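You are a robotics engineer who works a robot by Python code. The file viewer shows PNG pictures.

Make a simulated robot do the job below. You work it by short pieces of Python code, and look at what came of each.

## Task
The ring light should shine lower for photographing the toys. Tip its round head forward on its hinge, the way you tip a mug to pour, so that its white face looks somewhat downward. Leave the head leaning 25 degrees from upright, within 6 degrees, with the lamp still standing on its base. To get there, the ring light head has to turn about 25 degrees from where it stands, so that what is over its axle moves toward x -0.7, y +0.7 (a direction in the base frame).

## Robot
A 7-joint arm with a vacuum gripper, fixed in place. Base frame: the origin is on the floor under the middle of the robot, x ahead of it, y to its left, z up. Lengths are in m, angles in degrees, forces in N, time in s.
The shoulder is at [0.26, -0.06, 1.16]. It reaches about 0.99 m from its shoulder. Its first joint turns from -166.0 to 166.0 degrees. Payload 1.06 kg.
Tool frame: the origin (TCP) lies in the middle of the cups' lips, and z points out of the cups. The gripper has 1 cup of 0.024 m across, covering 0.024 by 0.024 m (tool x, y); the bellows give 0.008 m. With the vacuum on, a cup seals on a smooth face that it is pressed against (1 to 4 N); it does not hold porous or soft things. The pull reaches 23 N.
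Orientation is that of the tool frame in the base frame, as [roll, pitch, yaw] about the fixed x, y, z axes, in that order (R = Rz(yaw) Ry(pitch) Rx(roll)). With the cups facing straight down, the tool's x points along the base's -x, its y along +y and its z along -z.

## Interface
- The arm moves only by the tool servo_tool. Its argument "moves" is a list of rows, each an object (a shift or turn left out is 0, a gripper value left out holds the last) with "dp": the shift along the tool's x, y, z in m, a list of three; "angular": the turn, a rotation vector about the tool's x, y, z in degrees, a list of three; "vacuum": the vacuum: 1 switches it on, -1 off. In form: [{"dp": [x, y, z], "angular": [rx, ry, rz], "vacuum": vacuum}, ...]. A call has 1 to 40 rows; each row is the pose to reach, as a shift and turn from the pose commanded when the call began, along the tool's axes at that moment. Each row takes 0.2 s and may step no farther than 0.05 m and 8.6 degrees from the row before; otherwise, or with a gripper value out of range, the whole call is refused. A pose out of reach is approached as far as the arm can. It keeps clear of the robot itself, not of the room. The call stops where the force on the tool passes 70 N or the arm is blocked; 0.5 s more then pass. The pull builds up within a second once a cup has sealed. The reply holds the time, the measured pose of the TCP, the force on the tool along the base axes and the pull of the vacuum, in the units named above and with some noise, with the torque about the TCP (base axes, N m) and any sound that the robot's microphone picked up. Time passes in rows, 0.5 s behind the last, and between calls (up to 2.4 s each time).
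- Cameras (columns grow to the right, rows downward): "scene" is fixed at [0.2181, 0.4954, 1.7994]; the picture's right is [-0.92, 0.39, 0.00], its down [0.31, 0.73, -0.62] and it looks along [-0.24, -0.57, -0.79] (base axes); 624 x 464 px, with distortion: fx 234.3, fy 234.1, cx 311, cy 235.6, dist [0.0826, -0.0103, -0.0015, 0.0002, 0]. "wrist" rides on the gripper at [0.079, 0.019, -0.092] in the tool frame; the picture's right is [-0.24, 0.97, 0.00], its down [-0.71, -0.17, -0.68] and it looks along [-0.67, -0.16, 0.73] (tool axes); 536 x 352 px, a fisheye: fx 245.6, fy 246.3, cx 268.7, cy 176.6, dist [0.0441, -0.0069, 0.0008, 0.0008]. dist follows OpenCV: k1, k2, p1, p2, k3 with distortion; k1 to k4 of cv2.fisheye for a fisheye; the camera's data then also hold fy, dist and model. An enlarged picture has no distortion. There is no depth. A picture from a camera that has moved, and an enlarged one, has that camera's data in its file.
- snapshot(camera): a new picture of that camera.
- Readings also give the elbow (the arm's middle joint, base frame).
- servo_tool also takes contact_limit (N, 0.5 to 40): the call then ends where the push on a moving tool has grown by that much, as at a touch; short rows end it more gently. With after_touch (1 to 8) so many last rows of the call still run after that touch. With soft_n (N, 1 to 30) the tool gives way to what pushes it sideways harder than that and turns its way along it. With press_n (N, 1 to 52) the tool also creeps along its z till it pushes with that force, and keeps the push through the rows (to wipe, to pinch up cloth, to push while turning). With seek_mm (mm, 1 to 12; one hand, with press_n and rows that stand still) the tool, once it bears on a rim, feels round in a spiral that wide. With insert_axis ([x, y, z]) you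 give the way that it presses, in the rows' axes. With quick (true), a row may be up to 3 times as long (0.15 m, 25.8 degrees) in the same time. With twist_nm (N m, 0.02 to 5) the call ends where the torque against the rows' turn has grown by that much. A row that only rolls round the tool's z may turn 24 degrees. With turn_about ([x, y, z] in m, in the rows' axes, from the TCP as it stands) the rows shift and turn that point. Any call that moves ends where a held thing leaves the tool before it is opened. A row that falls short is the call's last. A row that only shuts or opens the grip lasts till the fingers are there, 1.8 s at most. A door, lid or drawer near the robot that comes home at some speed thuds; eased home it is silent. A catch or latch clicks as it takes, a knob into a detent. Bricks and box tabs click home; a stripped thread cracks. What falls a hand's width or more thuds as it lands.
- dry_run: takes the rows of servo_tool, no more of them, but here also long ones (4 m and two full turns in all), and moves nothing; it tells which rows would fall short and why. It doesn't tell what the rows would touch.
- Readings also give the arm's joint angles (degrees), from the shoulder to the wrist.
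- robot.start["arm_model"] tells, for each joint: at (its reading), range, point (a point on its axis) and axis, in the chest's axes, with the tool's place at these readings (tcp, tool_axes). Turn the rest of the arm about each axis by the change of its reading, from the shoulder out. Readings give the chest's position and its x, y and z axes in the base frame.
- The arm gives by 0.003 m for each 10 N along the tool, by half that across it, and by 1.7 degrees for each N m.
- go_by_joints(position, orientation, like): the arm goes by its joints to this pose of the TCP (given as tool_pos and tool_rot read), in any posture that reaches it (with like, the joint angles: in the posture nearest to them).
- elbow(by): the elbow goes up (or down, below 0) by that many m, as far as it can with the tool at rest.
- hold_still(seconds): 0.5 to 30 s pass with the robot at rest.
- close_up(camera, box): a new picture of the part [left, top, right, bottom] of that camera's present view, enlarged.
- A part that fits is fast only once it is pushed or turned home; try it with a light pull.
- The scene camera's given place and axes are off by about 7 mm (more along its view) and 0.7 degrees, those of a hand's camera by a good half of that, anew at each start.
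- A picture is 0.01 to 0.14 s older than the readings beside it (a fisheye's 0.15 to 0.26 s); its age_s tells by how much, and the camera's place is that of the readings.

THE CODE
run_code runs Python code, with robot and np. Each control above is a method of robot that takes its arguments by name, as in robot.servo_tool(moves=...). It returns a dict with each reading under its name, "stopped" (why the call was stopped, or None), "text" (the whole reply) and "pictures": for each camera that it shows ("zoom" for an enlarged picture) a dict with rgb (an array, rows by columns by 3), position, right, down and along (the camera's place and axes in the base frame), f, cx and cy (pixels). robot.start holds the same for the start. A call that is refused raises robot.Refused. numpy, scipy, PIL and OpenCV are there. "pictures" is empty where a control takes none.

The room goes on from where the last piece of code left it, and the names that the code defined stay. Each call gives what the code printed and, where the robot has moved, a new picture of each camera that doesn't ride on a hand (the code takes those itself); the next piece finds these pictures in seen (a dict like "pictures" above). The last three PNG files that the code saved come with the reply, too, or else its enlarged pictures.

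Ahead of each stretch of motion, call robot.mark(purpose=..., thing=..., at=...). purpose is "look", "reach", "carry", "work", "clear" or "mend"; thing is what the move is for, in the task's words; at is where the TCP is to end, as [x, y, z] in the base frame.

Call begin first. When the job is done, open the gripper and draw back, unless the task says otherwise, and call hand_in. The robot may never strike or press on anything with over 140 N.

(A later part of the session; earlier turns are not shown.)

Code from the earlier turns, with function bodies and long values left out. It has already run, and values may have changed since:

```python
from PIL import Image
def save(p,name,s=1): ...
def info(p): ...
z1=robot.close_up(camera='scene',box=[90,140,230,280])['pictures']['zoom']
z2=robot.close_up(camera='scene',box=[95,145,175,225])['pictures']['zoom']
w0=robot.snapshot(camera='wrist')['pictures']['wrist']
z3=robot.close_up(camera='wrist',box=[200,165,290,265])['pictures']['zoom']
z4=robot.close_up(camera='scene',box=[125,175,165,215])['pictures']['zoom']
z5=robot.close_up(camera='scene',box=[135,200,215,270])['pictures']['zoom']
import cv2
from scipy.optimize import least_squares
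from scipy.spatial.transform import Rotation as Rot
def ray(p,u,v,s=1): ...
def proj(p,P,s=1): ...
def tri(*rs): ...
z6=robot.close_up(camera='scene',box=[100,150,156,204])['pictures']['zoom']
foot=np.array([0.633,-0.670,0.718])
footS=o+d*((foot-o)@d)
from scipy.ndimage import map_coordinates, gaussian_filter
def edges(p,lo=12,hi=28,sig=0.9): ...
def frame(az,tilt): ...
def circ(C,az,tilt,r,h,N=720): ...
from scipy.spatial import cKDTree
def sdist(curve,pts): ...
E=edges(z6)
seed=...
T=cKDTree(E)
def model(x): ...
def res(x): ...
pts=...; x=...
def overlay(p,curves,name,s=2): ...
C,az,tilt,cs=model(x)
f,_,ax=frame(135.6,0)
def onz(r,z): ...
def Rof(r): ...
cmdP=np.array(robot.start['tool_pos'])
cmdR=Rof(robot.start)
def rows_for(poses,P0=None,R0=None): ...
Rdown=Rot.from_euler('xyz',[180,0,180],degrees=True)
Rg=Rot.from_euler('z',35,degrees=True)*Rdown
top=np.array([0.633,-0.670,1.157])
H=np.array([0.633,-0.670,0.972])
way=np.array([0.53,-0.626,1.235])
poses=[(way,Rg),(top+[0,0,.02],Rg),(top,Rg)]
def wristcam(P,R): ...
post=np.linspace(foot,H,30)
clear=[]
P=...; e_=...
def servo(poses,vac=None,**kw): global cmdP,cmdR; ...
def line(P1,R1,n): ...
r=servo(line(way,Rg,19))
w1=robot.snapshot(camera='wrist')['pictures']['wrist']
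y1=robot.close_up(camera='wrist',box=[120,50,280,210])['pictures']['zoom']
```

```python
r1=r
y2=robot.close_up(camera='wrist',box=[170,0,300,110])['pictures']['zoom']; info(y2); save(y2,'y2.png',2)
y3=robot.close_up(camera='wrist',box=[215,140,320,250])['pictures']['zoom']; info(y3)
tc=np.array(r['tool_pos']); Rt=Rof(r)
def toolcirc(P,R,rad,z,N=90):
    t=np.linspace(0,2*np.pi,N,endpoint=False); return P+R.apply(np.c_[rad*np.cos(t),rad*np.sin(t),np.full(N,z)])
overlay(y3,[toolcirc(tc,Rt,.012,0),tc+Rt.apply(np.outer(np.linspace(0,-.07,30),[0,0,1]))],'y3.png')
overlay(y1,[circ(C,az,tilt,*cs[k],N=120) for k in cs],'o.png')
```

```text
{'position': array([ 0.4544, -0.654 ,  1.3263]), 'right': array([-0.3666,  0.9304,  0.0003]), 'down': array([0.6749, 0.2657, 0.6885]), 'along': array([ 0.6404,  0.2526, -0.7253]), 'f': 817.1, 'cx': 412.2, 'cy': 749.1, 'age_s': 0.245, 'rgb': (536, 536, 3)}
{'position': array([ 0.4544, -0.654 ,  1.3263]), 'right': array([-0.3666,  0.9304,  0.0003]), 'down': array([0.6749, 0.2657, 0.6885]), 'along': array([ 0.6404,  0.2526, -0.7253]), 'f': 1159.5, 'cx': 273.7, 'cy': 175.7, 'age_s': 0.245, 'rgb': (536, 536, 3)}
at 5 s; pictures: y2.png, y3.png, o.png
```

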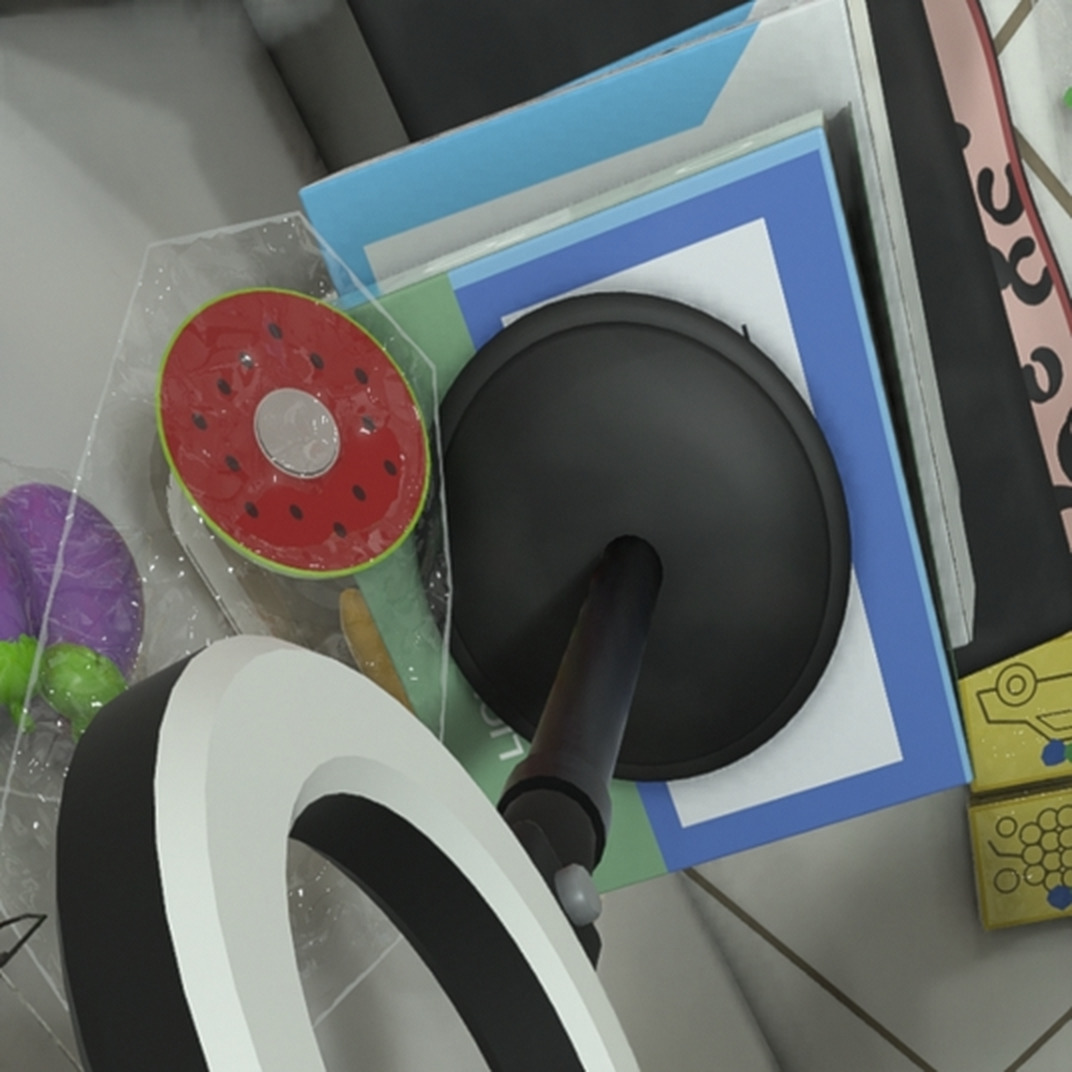

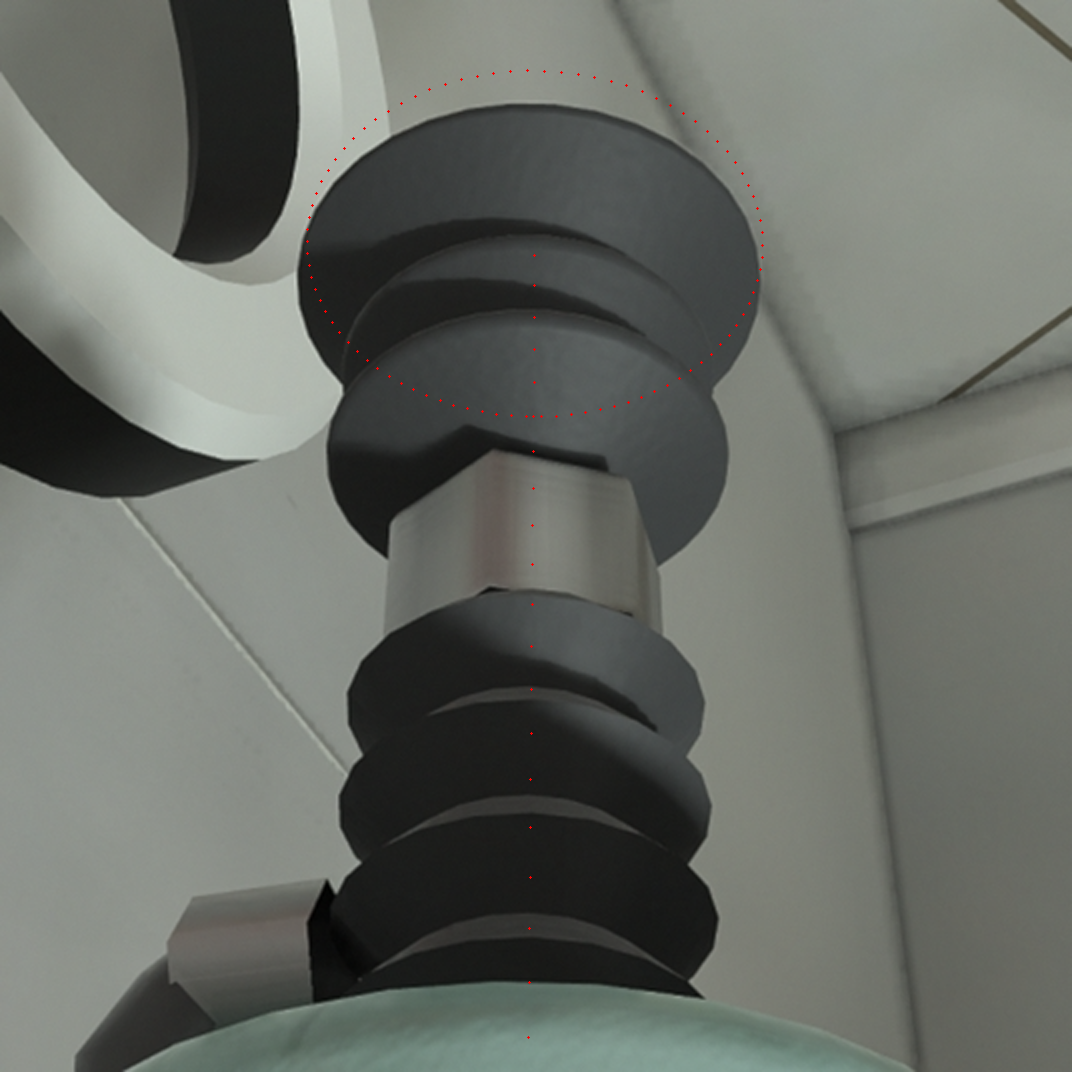

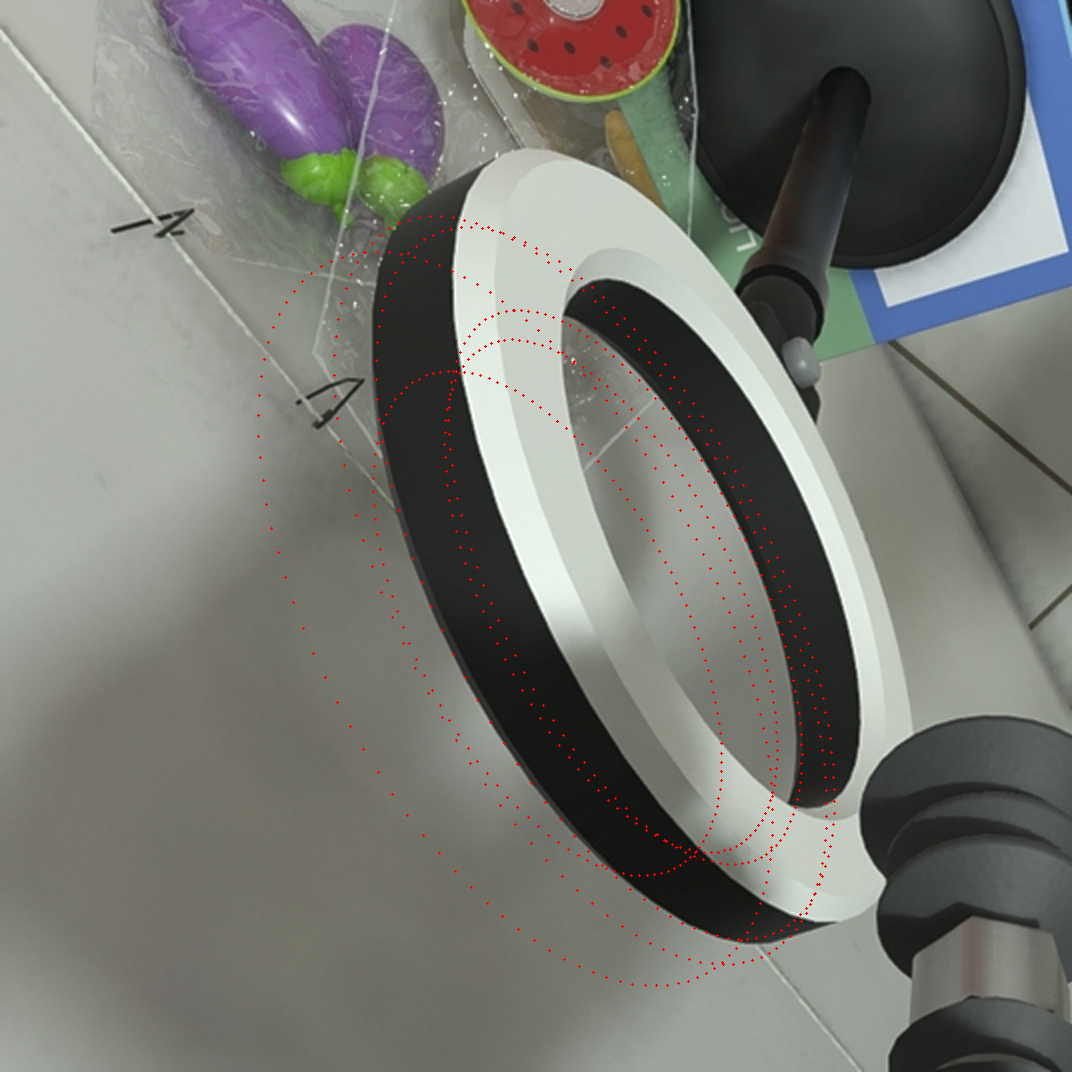

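```python
def corr(p,c):
    q=dict(p); M=np.c_[p['right'],p['down'],p['along']]; U,_,V=np.linalg.svd(M); M=U@V
    q['position']=p['position']+M@c[:3]; M=M@Rot.from_rotvec(c[3:],degrees=True).as_matrix()
    q['right'],q['down'],q['along']=M.T; return q
def snap(Ep,v,s=2): return Ep[cKDTree(Ep).query((np.array(v)+.5)/s-.5)[1]]
ptsS={k:v[::max(1,len(v)//20)] for k,v in pts.items()}
E1=edges(y1); E3=edges(y3)
seed1={'mo':[(454,290),(475,440),(550,632),(660,800),(760,897),(830,921),(490,163)],
'mi':[(610,280),(700,345),(790,480),(859,700),(830,802),(580,450),(700,735)],
'bo':[(374,330),(400,500),(480,690),(600,853),(750,943),(400,222)],
'bi':[(650,388),(740,530),(799,730)],
'fo':[(497,280),(520,440),(580,600)],'fi':[(610,248),(680,282),(885,720)]}
pts1={k:snap(E1,v) for k,v in seed1.items()}
cup=snap(E3,[(298,270),(320,195),(400,127),(530,104),(650,125),(735,192),(760,280),(735,360),(320,355)])
obs={ # point: list of (picture, camera index, u, v, scale)
'wc':[(z5,0,777,324,2),(z3,1,472,108,2),(y2,2,764,218,2)],
'wc2':[(z5,0,491,577,2),(y2,2,902,758,2)],
'wc3':[(z5,0,354,502,2),(y2,2,683,827,2)],
'wc4':[(z3,1,353,231,2),(y2,2,501,318,2)],
'bb':[(z5,0,650,230,2),(z3,1,308,229,2),(y2,2,447,273,2)],
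'bb2':[(z5,0,309,515,2),(y2,2,668,873,2)],
'mel':[(z4,0,1057,842,2),(z3,1,269,387,2),(y2,2,297,433,2)],
'lb':[(z3,1,207,146,2),(y2,2,300,190,2)],
'foot':[(z5,0,525,345,2),(z3,1,523,320,2),(y2,2,633,569,2)],
'green':[(z1,0,395,127,1),(w0,1,283,368,2)]}
names=list(obs); P0={k:tri(*[ray(p,u,v,s) for p,_,u,v,s in obs[k]])[0] for k in names}
cs0=dict(cs)
views=[(z6,0,ptsS),(y1,2,pts1)]
def unpack(x):
    cS,cW=x[:6],x[6:12]; cams=[cS]+[cW+x[12+6*i:18+6*i] for i in range(3)]
    return cams,x[30:33],x[33],x[34],x[35],x[36],x[37:].reshape(-1,3)
def resB(x):
    cams,C,az,tilt,sc,lipz,PP=unpack(x); out=[x[:3]/[.005,.005,.009],x[3:6]/.5,x[6:9]/.003,x[9:12]/.3,[lipz/.0015],[tilt/1.]]
    for i in range(3): out+=[x[12+6*i:15+6*i]/.0007,x[15+6*i:18+6*i]/.15]
    for k,P in zip(names,PP):
        for p,ci,u,v,s in obs[k]: out.append((proj(corr(p,cams[ci]),P,s)[0]-[u,v])/(3 if k in('foot','green') else 1.5))
    for p,ci,pp in views:
        q=corr(p,cams[ci])
        for k in pp: out.append(sdist(proj(q,circ(C,az,tilt,cs0[k][0]*sc,cs0[k][1]*sc)),pp[k])/(.5 if ci==0 else 1.))
    out.append(sdist(proj(corr(y3,x[6:12]),toolcirc(tc,Rt,.012,lipz,720)),cup)/1.5)
    out.append((PP[names.index('foot')]-C)[:2]/.002)
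    zz=PP[[names.index(k) for k in('wc','wc2','wc3','wc4','bb','bb2')],2]; out.append((zz-zz.mean())/.001)
    return np.concatenate(out)
xb=np.r_[np.zeros(30),[.622,-.655,1.075],135.6,0,1,0,np.concatenate([P0[k] for k in names])]
sol=least_squares(resB,xb,x_scale='jac',loss='soft_l1'); xb=sol.x
sd=np.sqrt(np.diag(np.linalg.inv(sol.jac.T@sol.jac)))
cams,Cb,azb,tb,sc,lipz,PP=unpack(xb); print(cams[0],xb[6:12],'\n',Cb,azb,tb,sc,lipz,'\nsd',sd[30:37],np.std(sol.fun)); print(dict(zip(names,PP)))
overlay(corr(y1,cams[2]),[circ(Cb,azb,tb,cs0[k][0]*sc,cs0[k][1]*sc,N=120) for k in cs0],'o.png')
```

```text
[-0.0001  0.002   0.0069 -0.0679  0.5325  0.2034] [-0.0001 -0.0012  0.0018  0.0583  0.1795 -0.0459] 
 [ 0.6143 -0.6565  1.0786] 135.11851643550312 0.023997271289345704 0.9822303275727123 -0.0007895331139418332 
sd [0.0014 0.0011 0.0022 0.2044 0.2027 0.0049 0.0016] 0.6282185136888715
{'wc': array([ 0.5153, -0.6477,  0.7062]), 'wc2': array([ 0.6431, -0.5472,  0.706 ]), 'wc3': array([ 0.6959, -0.6137,  0.7061]), 'wc4': array([ 0.5682, -0.715 ,  0.7062]), 'bb': array([ 0.5636, -0.7328,  0.7055]), 'bb2': array([ 0.7143, -0.6136,  0.7062]), 'mel': array([ 0.6123, -0.7622,  0.7417]), 'lb': array([ 0.5719, -0.7921,  0.6345]), 'foot': array([ 0.6141, -0.6567,  0.7269]), 'green': array([ 0.4585, -1.0738,  0.712 ])}
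at 5 s; pictures: o.png
```

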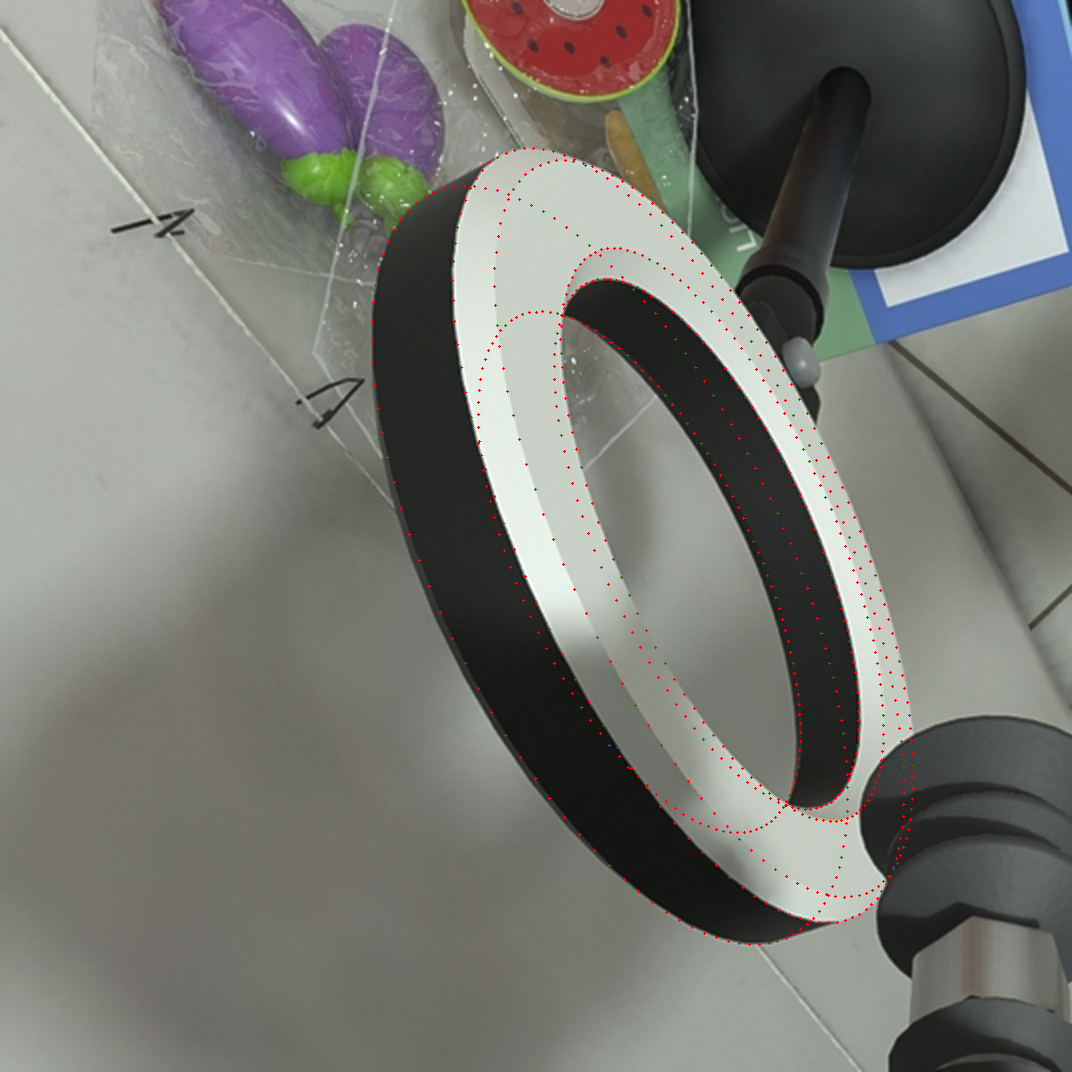

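```python
cS=cams[0].copy(); cW=xb[6:12].copy(); ring={k:(v[0]*sc,v[1]*sc) for k,v in cs0.items()}
f,_,ax=frame(azb,0)
q4=corr(z4,cS); upl=(Cb-f*.001,np.array([0,0,1.]))
for n,a in [('collar top',(636,527)),('taper start',(588,455)),('block bottom',(562,418)),('block mid',(535,378))]: print(n,tri(upl,ray(q4,*a,2)))
top=Cb+[0,0,.080]-f*.002
pre=top+[0,0,.010]
Pa=np.array(r1['tool_pos']); off=cmdP-Pa
ctrl=np.array([pre[0],pre[1],1.215]); poses=[]
for i in range(1,10):
    t=i/9; s=t*t*(3-2*t); poses.append(((1-s)**2*Pa+2*s*(1-s)*ctrl+s*s*pre+off,Rg))
robot.mark(purpose='reach',thing='ring light head',at=top.tolist())
r2=servo(poses)
w2=robot.snapshot(camera='wrist')['pictures']['wrist']
y4=robot.close_up(camera='wrist',box=[160,20,360,220])['pictures']['zoom']
overlay(corr(y4,cW),[circ(Cb,azb,tb,*ring[k],N=120) for k in ring]+[toolcirc(top,Rg,.012,0)],'o.png')
```

```text
collar top (array([ 0.6152, -0.6571,  0.9452]), [0.0002, 0.0002])
taper start (array([ 0.6149, -0.6572,  0.9661]), [0.0001, 0.0001])
block bottom (array([ 0.6149, -0.6572,  0.9767]), [0.0001, 0.0001])
block mid (array([ 0.6147, -0.6573,  0.988 ]), [0.0002, 0.0002])
t: 7.2
tool_pos: [0.616, -0.6567, 1.1701]
tool_rot: [179.9, 0.3, -145.0]
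force: [-0.2, -0.8, -0.3]
torque: [0.03, -0.04, 0.0]
pull: 0.2
joint angles: [66.5, 45.8, 25.9, 61.9, -18.6, 75.9, -78.2]
elbow: [0.4029, -0.3476, 1.4229]
joints allow a turn about the tool's z of: [270.0, -110.0]
chest position: [0.2609, -0.0009, 1.1594]
chest axes: [[1.0, 0.0, -0.001], [0.0, 1.0, 0.0014], [0.001, -0.0014, 1.0]]
at 7 s; pictures: scene, o.png
```

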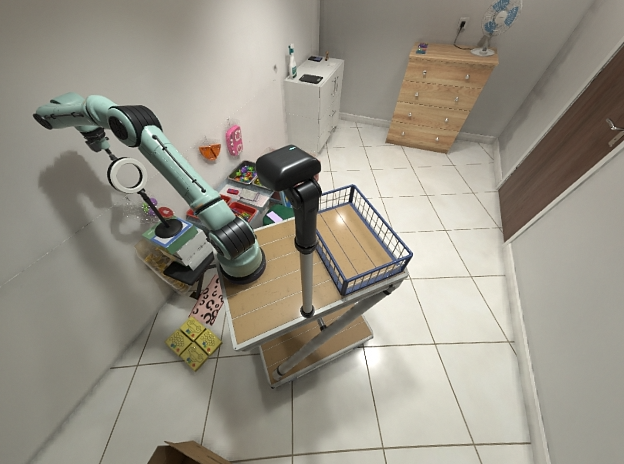

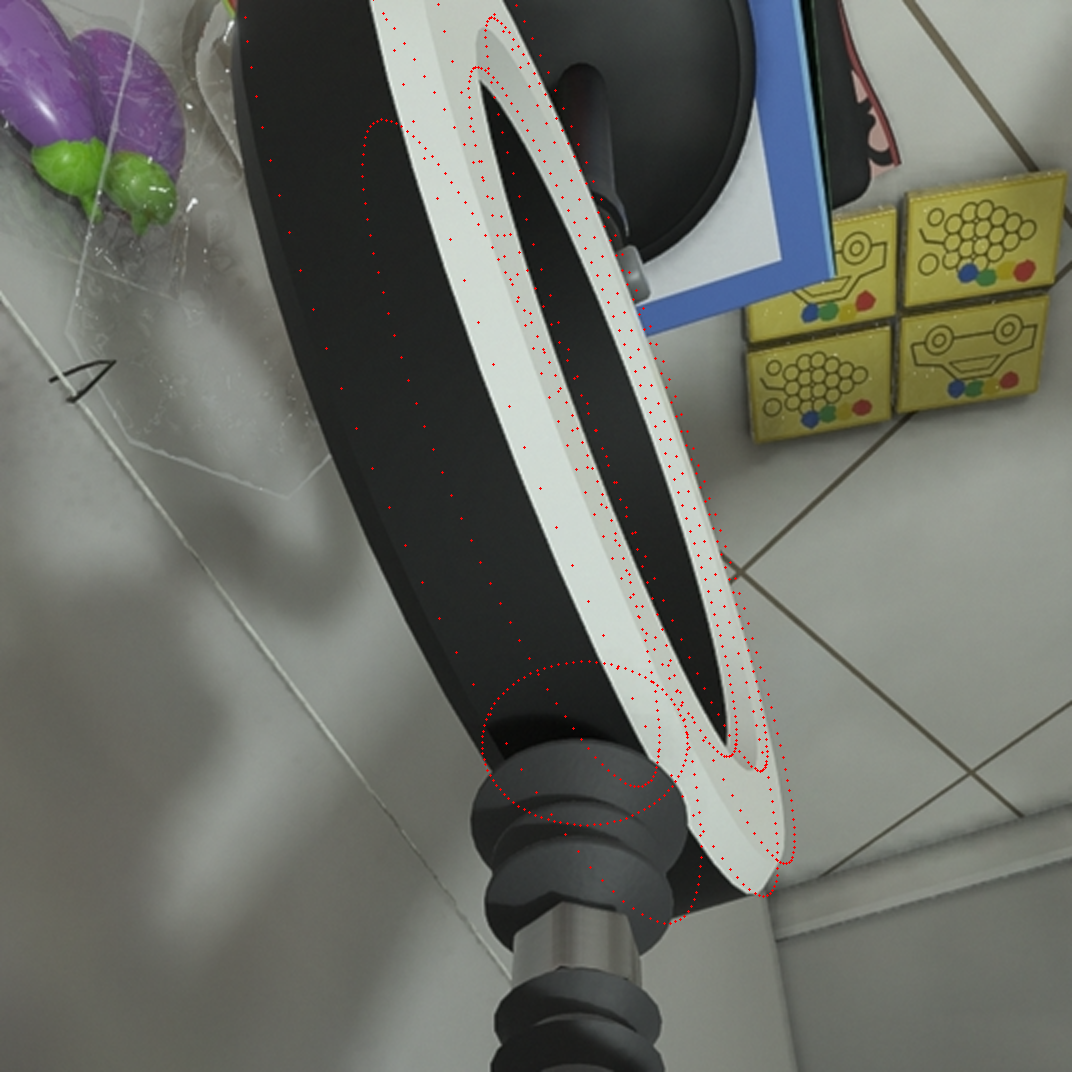

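```python
top=top-f*.0012
Pa=np.array(r2['tool_pos']); dxy=np.r_[(top-Pa)[:2],0]
poses=[(cmdP+dxy*min(1,d/.008)+[0,0,-d],Rg) for d in (.004,.008,.011,.013,.015,.017,.019,.021,.023)]
robot.mark(purpose='reach',thing='ring light head',at=top.tolist())
r3=servo(poses,contact_limit=4); cmdR=Rg
y5=robot.close_up(camera='wrist',box=[160,20,360,220])['pictures']['zoom']; save(y5,'y5.png',2)
z7=robot.close_up(camera='scene',box=[100,146,160,206])['pictures']['zoom']
overlay(corr(z7,cS),[circ(Cb,azb,tb,*ring[k],N=60) for k in ring],'o.png')
```

```text
t: 9.2
tool_pos: [0.614, -0.6596, 1.1565]
tool_rot: [-180.0, 0.2, -145.0]
force: [1.2, -0.2, 3.6]
torque: [-0.01, 0.02, 0.0]
pull: 0.0
joint angles: [66.7, 46.4, 25.5, 62.9, -18.6, 74.2, -78.3]
elbow: [0.4031, -0.3494, 1.4188]
joints allow a turn about the tool's z of: [270.0, -110.0]
chest position: [0.2608, -0.0007, 1.1594]
chest axes: [[1.0, 0.0, -0.001], [0.0, 1.0, 0.0012], [0.001, -0.0012, 1.0]]
stopped in row 8: the force on the tool changed by as much as was asked; the commanded pose now lies on the row's line, as far along as the tool got
at 9 s; pictures: scene, y5.png, o.png
```

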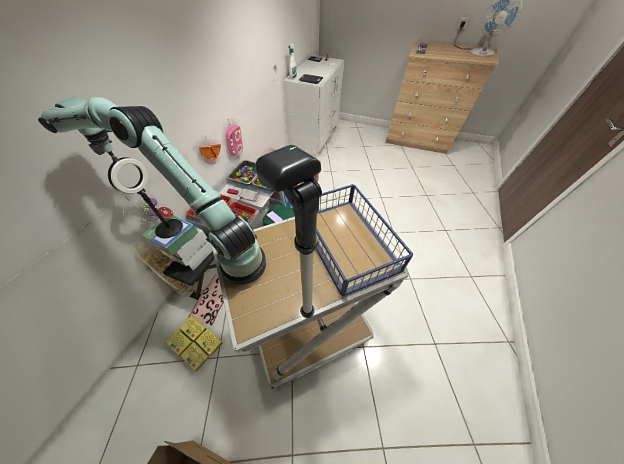

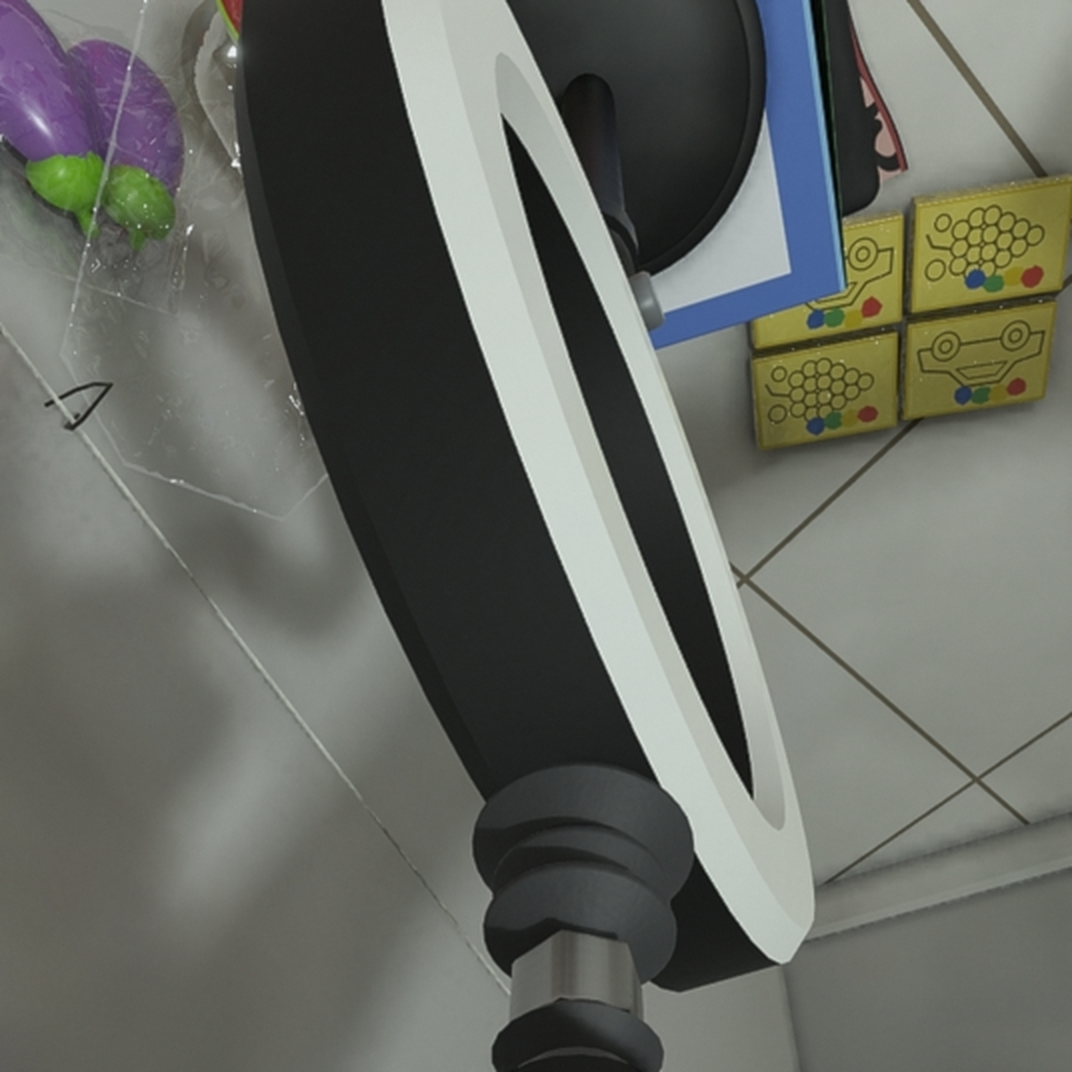

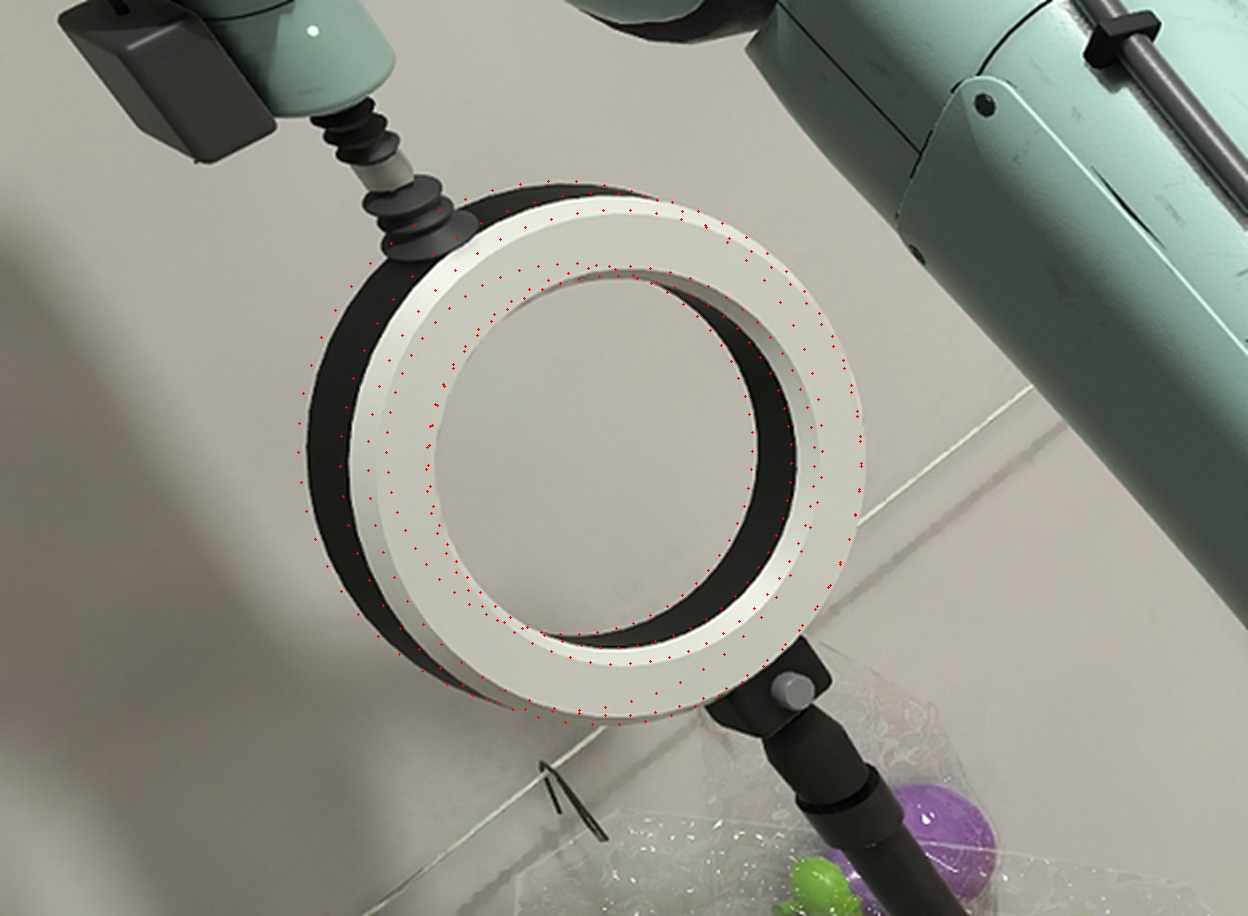

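```python
def fitring(p,c,x0,gates=(6,4,2.5,1.5,1.0),name=None):
    q=corr(p,c); Ep=edges(p); x=np.array(x0,float)
    for gte in gates:
        D=np.array([cKDTree(proj(q,circ(x[:3],x[3],x[4],*ring[k],N=3000))).query(Ep)[0] for k in ring]); S=np.sort(D,0)
        pp={k:Ep[(D[i]<gte)&(D[i]==S[0])&(S[1]>S[0]+3)] for i,k in enumerate(ring)}
        fn=lambda x:np.concatenate([sdist(proj(q,circ(x[:3],x[3],x[4],*ring[k])),pp[k]) for k in pp if len(pp[k])])
        x=least_squares(fn,x,x_scale=[.001]*3+[1,1],loss='soft_l1',f_scale=.3).x
    print('fit',x,'rms',np.std(fn(x)).round(3),'n',len(fn(x)))
    if name: overlay(q,[circ(x[:3],x[3],x[4],*ring[k],N=60) for k in ring],name)
    return x
def shift(a,b,box):
    l,t,r_,bt=box; g=lambda p:cv2.cvtColor(p['rgb'].astype(np.uint8),cv2.COLOR_RGB2GRAY)
    m=cv2.matchTemplate(g(b),g(a)[t:bt,l:r_],cv2.TM_CCOEFF_NORMED); _,mx,_,(u,v)=cv2.minMaxLoc(m)
    sp=lambda a,b,c:.5*(a-c)/(a-2*b+c)
    return round(float(u+sp(*m[v,u-1:u+2])-l),2),round(float(v+sp(*m[v-1:v+2,u])-t),2),round(mx,3)
x00=fitring(z6,cS,[*Cb,azb,tb]); x01=fitring(z7,cS,x00,name='o.png')
z4b=robot.close_up(camera='scene',box=[125,175,165,215])['pictures']['zoom']
z5b=robot.close_up(camera='scene',box=[135,200,215,270])['pictures']['zoom']
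print('collar',shift(z4,z4b,(275,235,375,310)),'block',shift(z4,z4b,(240,160,325,225)),'clip',shift(z4,z4b,(90,230,160,315)),'base',shift(z5,z5b,(175,120,365,255)))
```

```text
fit [  0.6142  -0.6562   1.0788 135.134    0.0467] rms 0.12 n 3104
fit [  0.6132  -0.6567   1.0774 135.0668   0.6699] rms 0.145 n 2559
collar (1.81, 1.06, 0.994) block (2.44, 1.48, 0.988) clip (-1.85, 1.67, 0.783) base (0.85, 0.36, 0.977)
at 9 s; pictures: o.png
```

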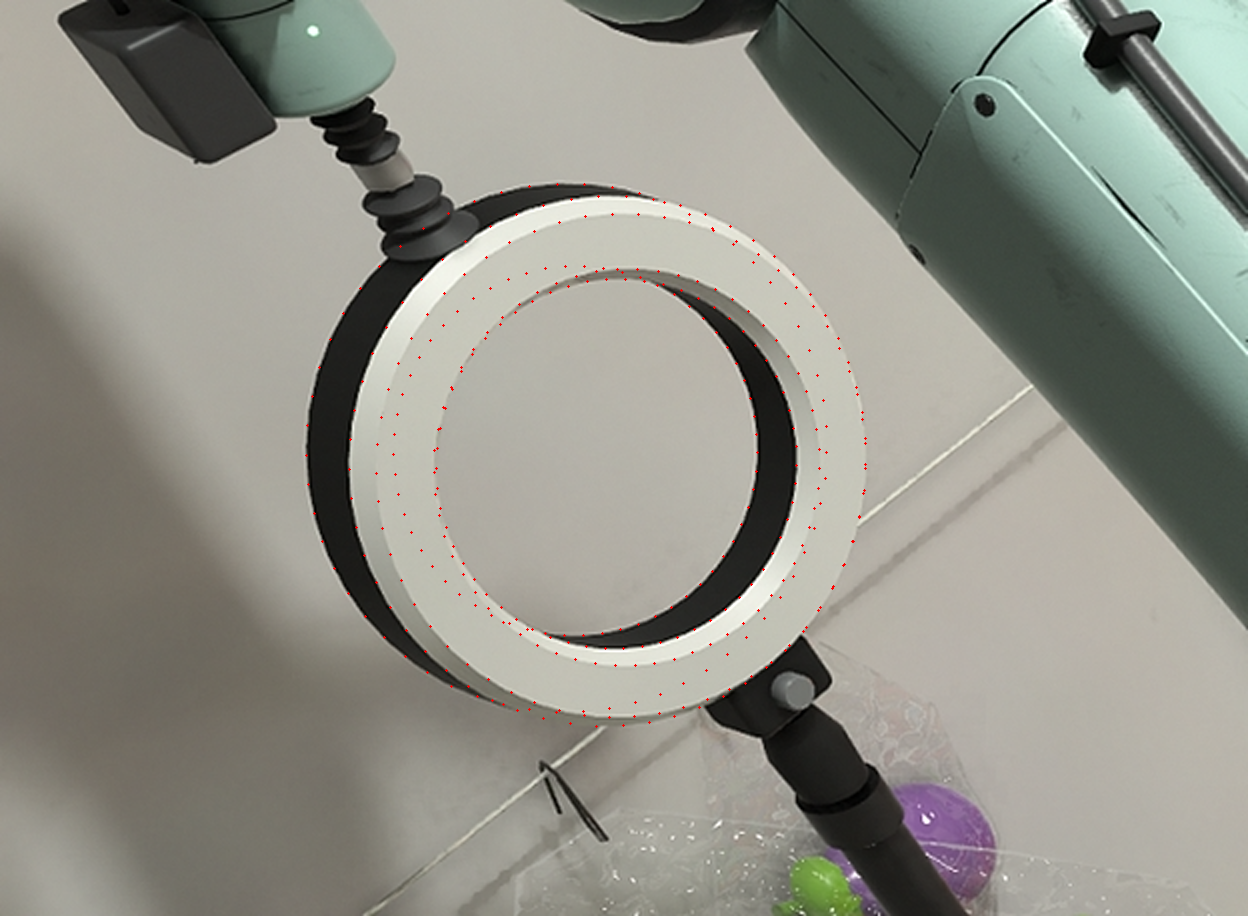

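```python
H=np.array([0.6150,-0.6572,0.972])
Pc=np.array(r3['tool_pos'])
def arc(H,deg,n,extra=np.zeros(3),lead=0):
    out=[(cmdP.copy(),cmdR)]*lead
    for i in range(1,n+1):
        t=i/n; s=.5*t+.5*t*t*(3-2*t); Q=Rot.from_rotvec(ax*np.radians(deg*s))
        out.append((H+Q.apply(cmdP-H)+extra*s,Q*cmdR))
    return out
poses=arc(H,10,9,extra=-ax*.001,lead=1)
robot.mark(purpose='work',thing='ring light head',at=poses[-1][0].tolist())
r4=servo(poses,press_n=7); cmdR=poses[-1][1]; print(poses[-1][0])
def check(x0):
    z=robot.close_up(camera='scene',box=[102,148,166,212])['pictures']['zoom']
    x=fitring(z,cS,x0,gates=(10,8,6,4,2.5,1.5,1.),name='o.png')
    a=robot.close_up(camera='scene',box=[125,175,165,215])['pictures']['zoom']
    b=robot.close_up(camera='scene',box=[135,200,215,270])['pictures']['zoom']
    save(a,'a.png',2); save(b,'b.png',2)
    print('collar',shift(z4,a,(285,260,375,315)),'base',shift(z5,b,(175,120,365,255)),'box',shift(z5,b,(360,260,520,420)))
    return x
Q=Rot.from_rotvec(ax*np.radians(10))
x02=check([*(H+Q.apply(x01[:3]-H)),135.1,10.5])
```

```text
t: 11.6
tool_pos: [0.5927, -0.637, 1.1487]
tool_rot: [-170.1, 1.6, -144.6]
force: [0.1, -0.3, 4.5]
torque: [0.0, 0.01, -0.01]
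pull: 0.1
joint angles: [70.0, 37.0, 24.1, 81.7, -16.2, 54.7, -78.4]
elbow: [0.3672, -0.3147, 1.4674]
joints allow a turn about the tool's z of: [290.0, -120.0]
chest position: [0.2607, -0.0004, 1.1595]
chest axes: [[1.0, 0.0, -0.0008], [0.0, 1.0, 0.001], [0.0008, -0.001, 1.0]]
[ 0.592  -0.6363  1.1539]
fit [  0.6002  -0.644    1.0744 135.0119  11.2948] rms 0.2 n 1971
collar (2.21, 1.55, 0.987) base (0.79, 0.78, 0.981) box (0.1, 0.1, 0.995)
at 12 s; pictures: scene, o.png, a.png, b.png
```

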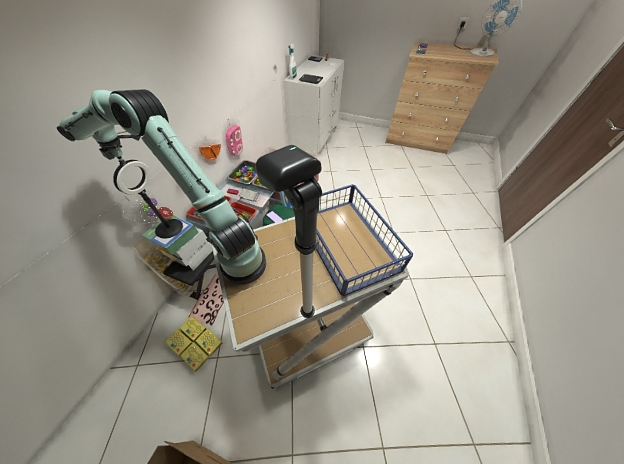

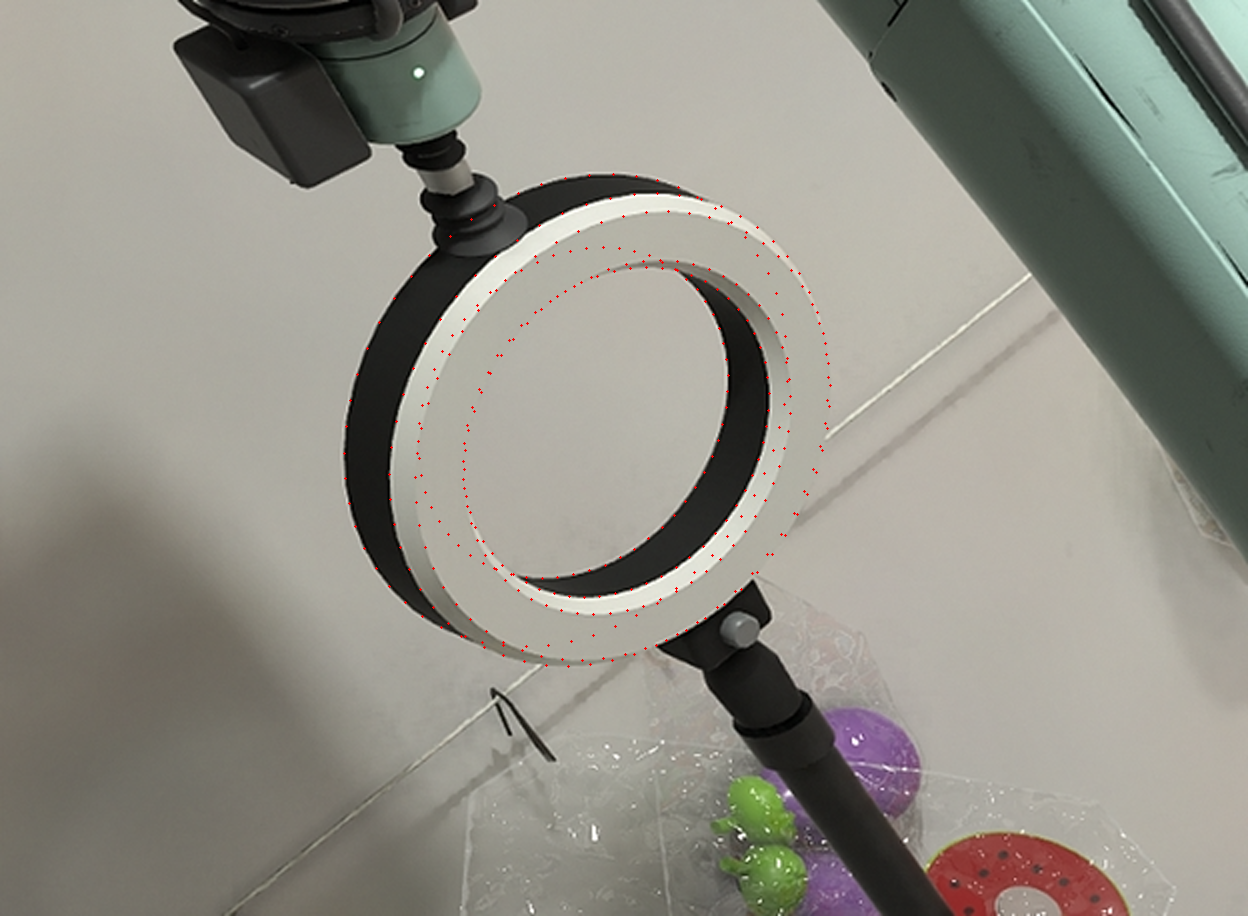

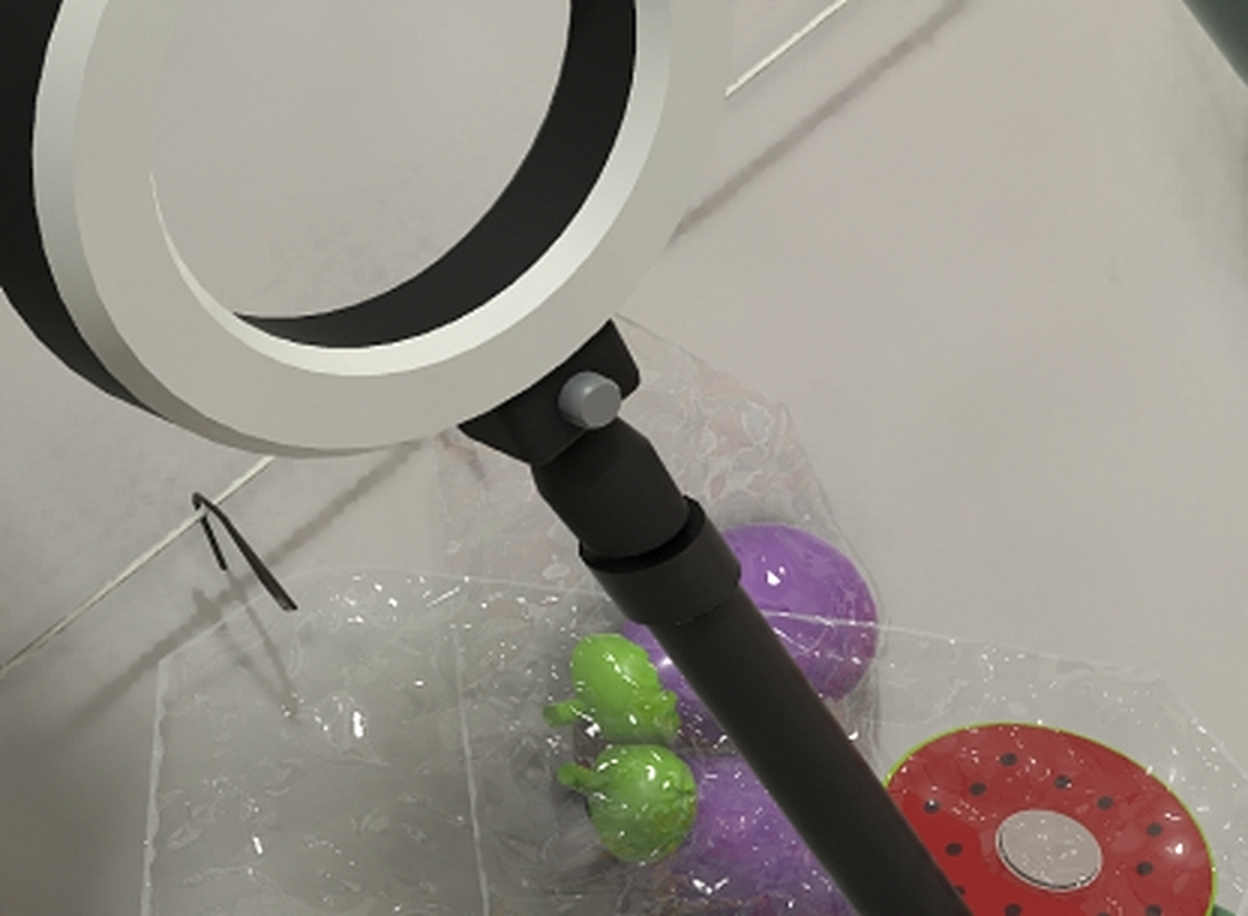

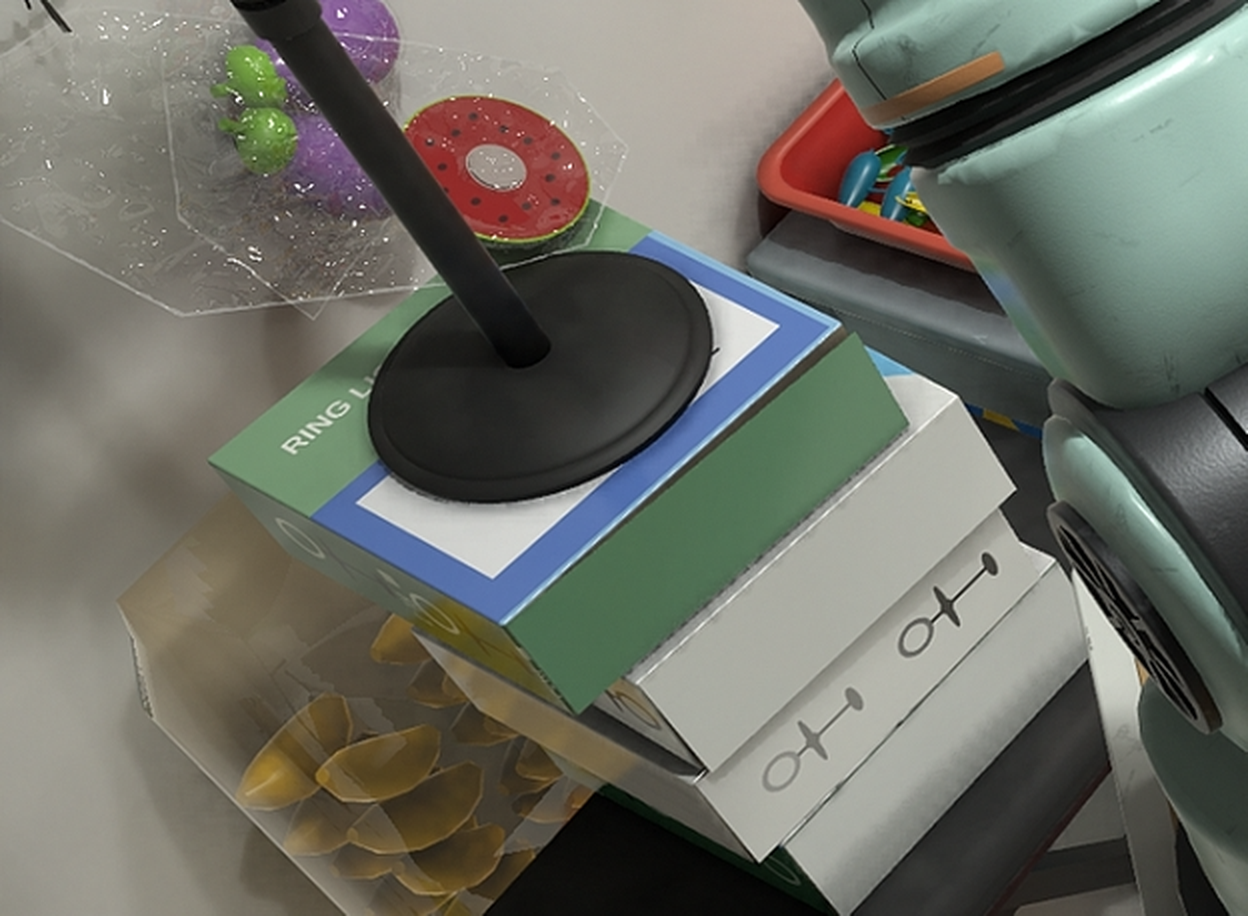

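```python
H=np.array([0.6146,-0.6574,0.977])
poses=arc(H,13.9,10)
robot.mark(purpose='work',thing='ring light head',at=poses[-1][0].tolist())
r5=servo(poses,press_n=4.5); cmdR=poses[-1][1]; print(poses[-1][0])
Q=Rot.from_rotvec(ax*np.radians(13.9))
x03=check([*(H+Q.apply(x02[:3]-H)),135.1,25.1])
```

```text
t: 14.1
tool_pos: [0.5644, -0.6084, 1.139]
tool_rot: [-156.6, 4.2, -144.1]
force: [-1.7, 0.9, 4.2]
torque: [0.0, -0.01, -0.02]
pull: 0.1
joint angles: [74.0, 27.8, 23.3, 101.4, -12.6, 29.7, -80.7]
elbow: [0.3381, -0.2706, 1.5093]
joints allow a turn about the tool's z of: [300.0, -130.0]
chest position: [0.2606, -0.0003, 1.1595]
chest axes: [[1.0, 0.0, -0.0008], [0.0, 1.0, 0.0009], [0.0008, -0.0009, 1.0]]
[ 0.5641 -0.6085  1.1365]
fit [  0.5835  -0.6273   1.0665 135.0242  25.5627] rms 0.195 n 1676
collar (1.28, 0.67, 0.99) base (0.28, 0.75, 0.974) box (0.04, 0.05, 0.996)
at 14 s; pictures: scene, o.png, a.png, b.png
```

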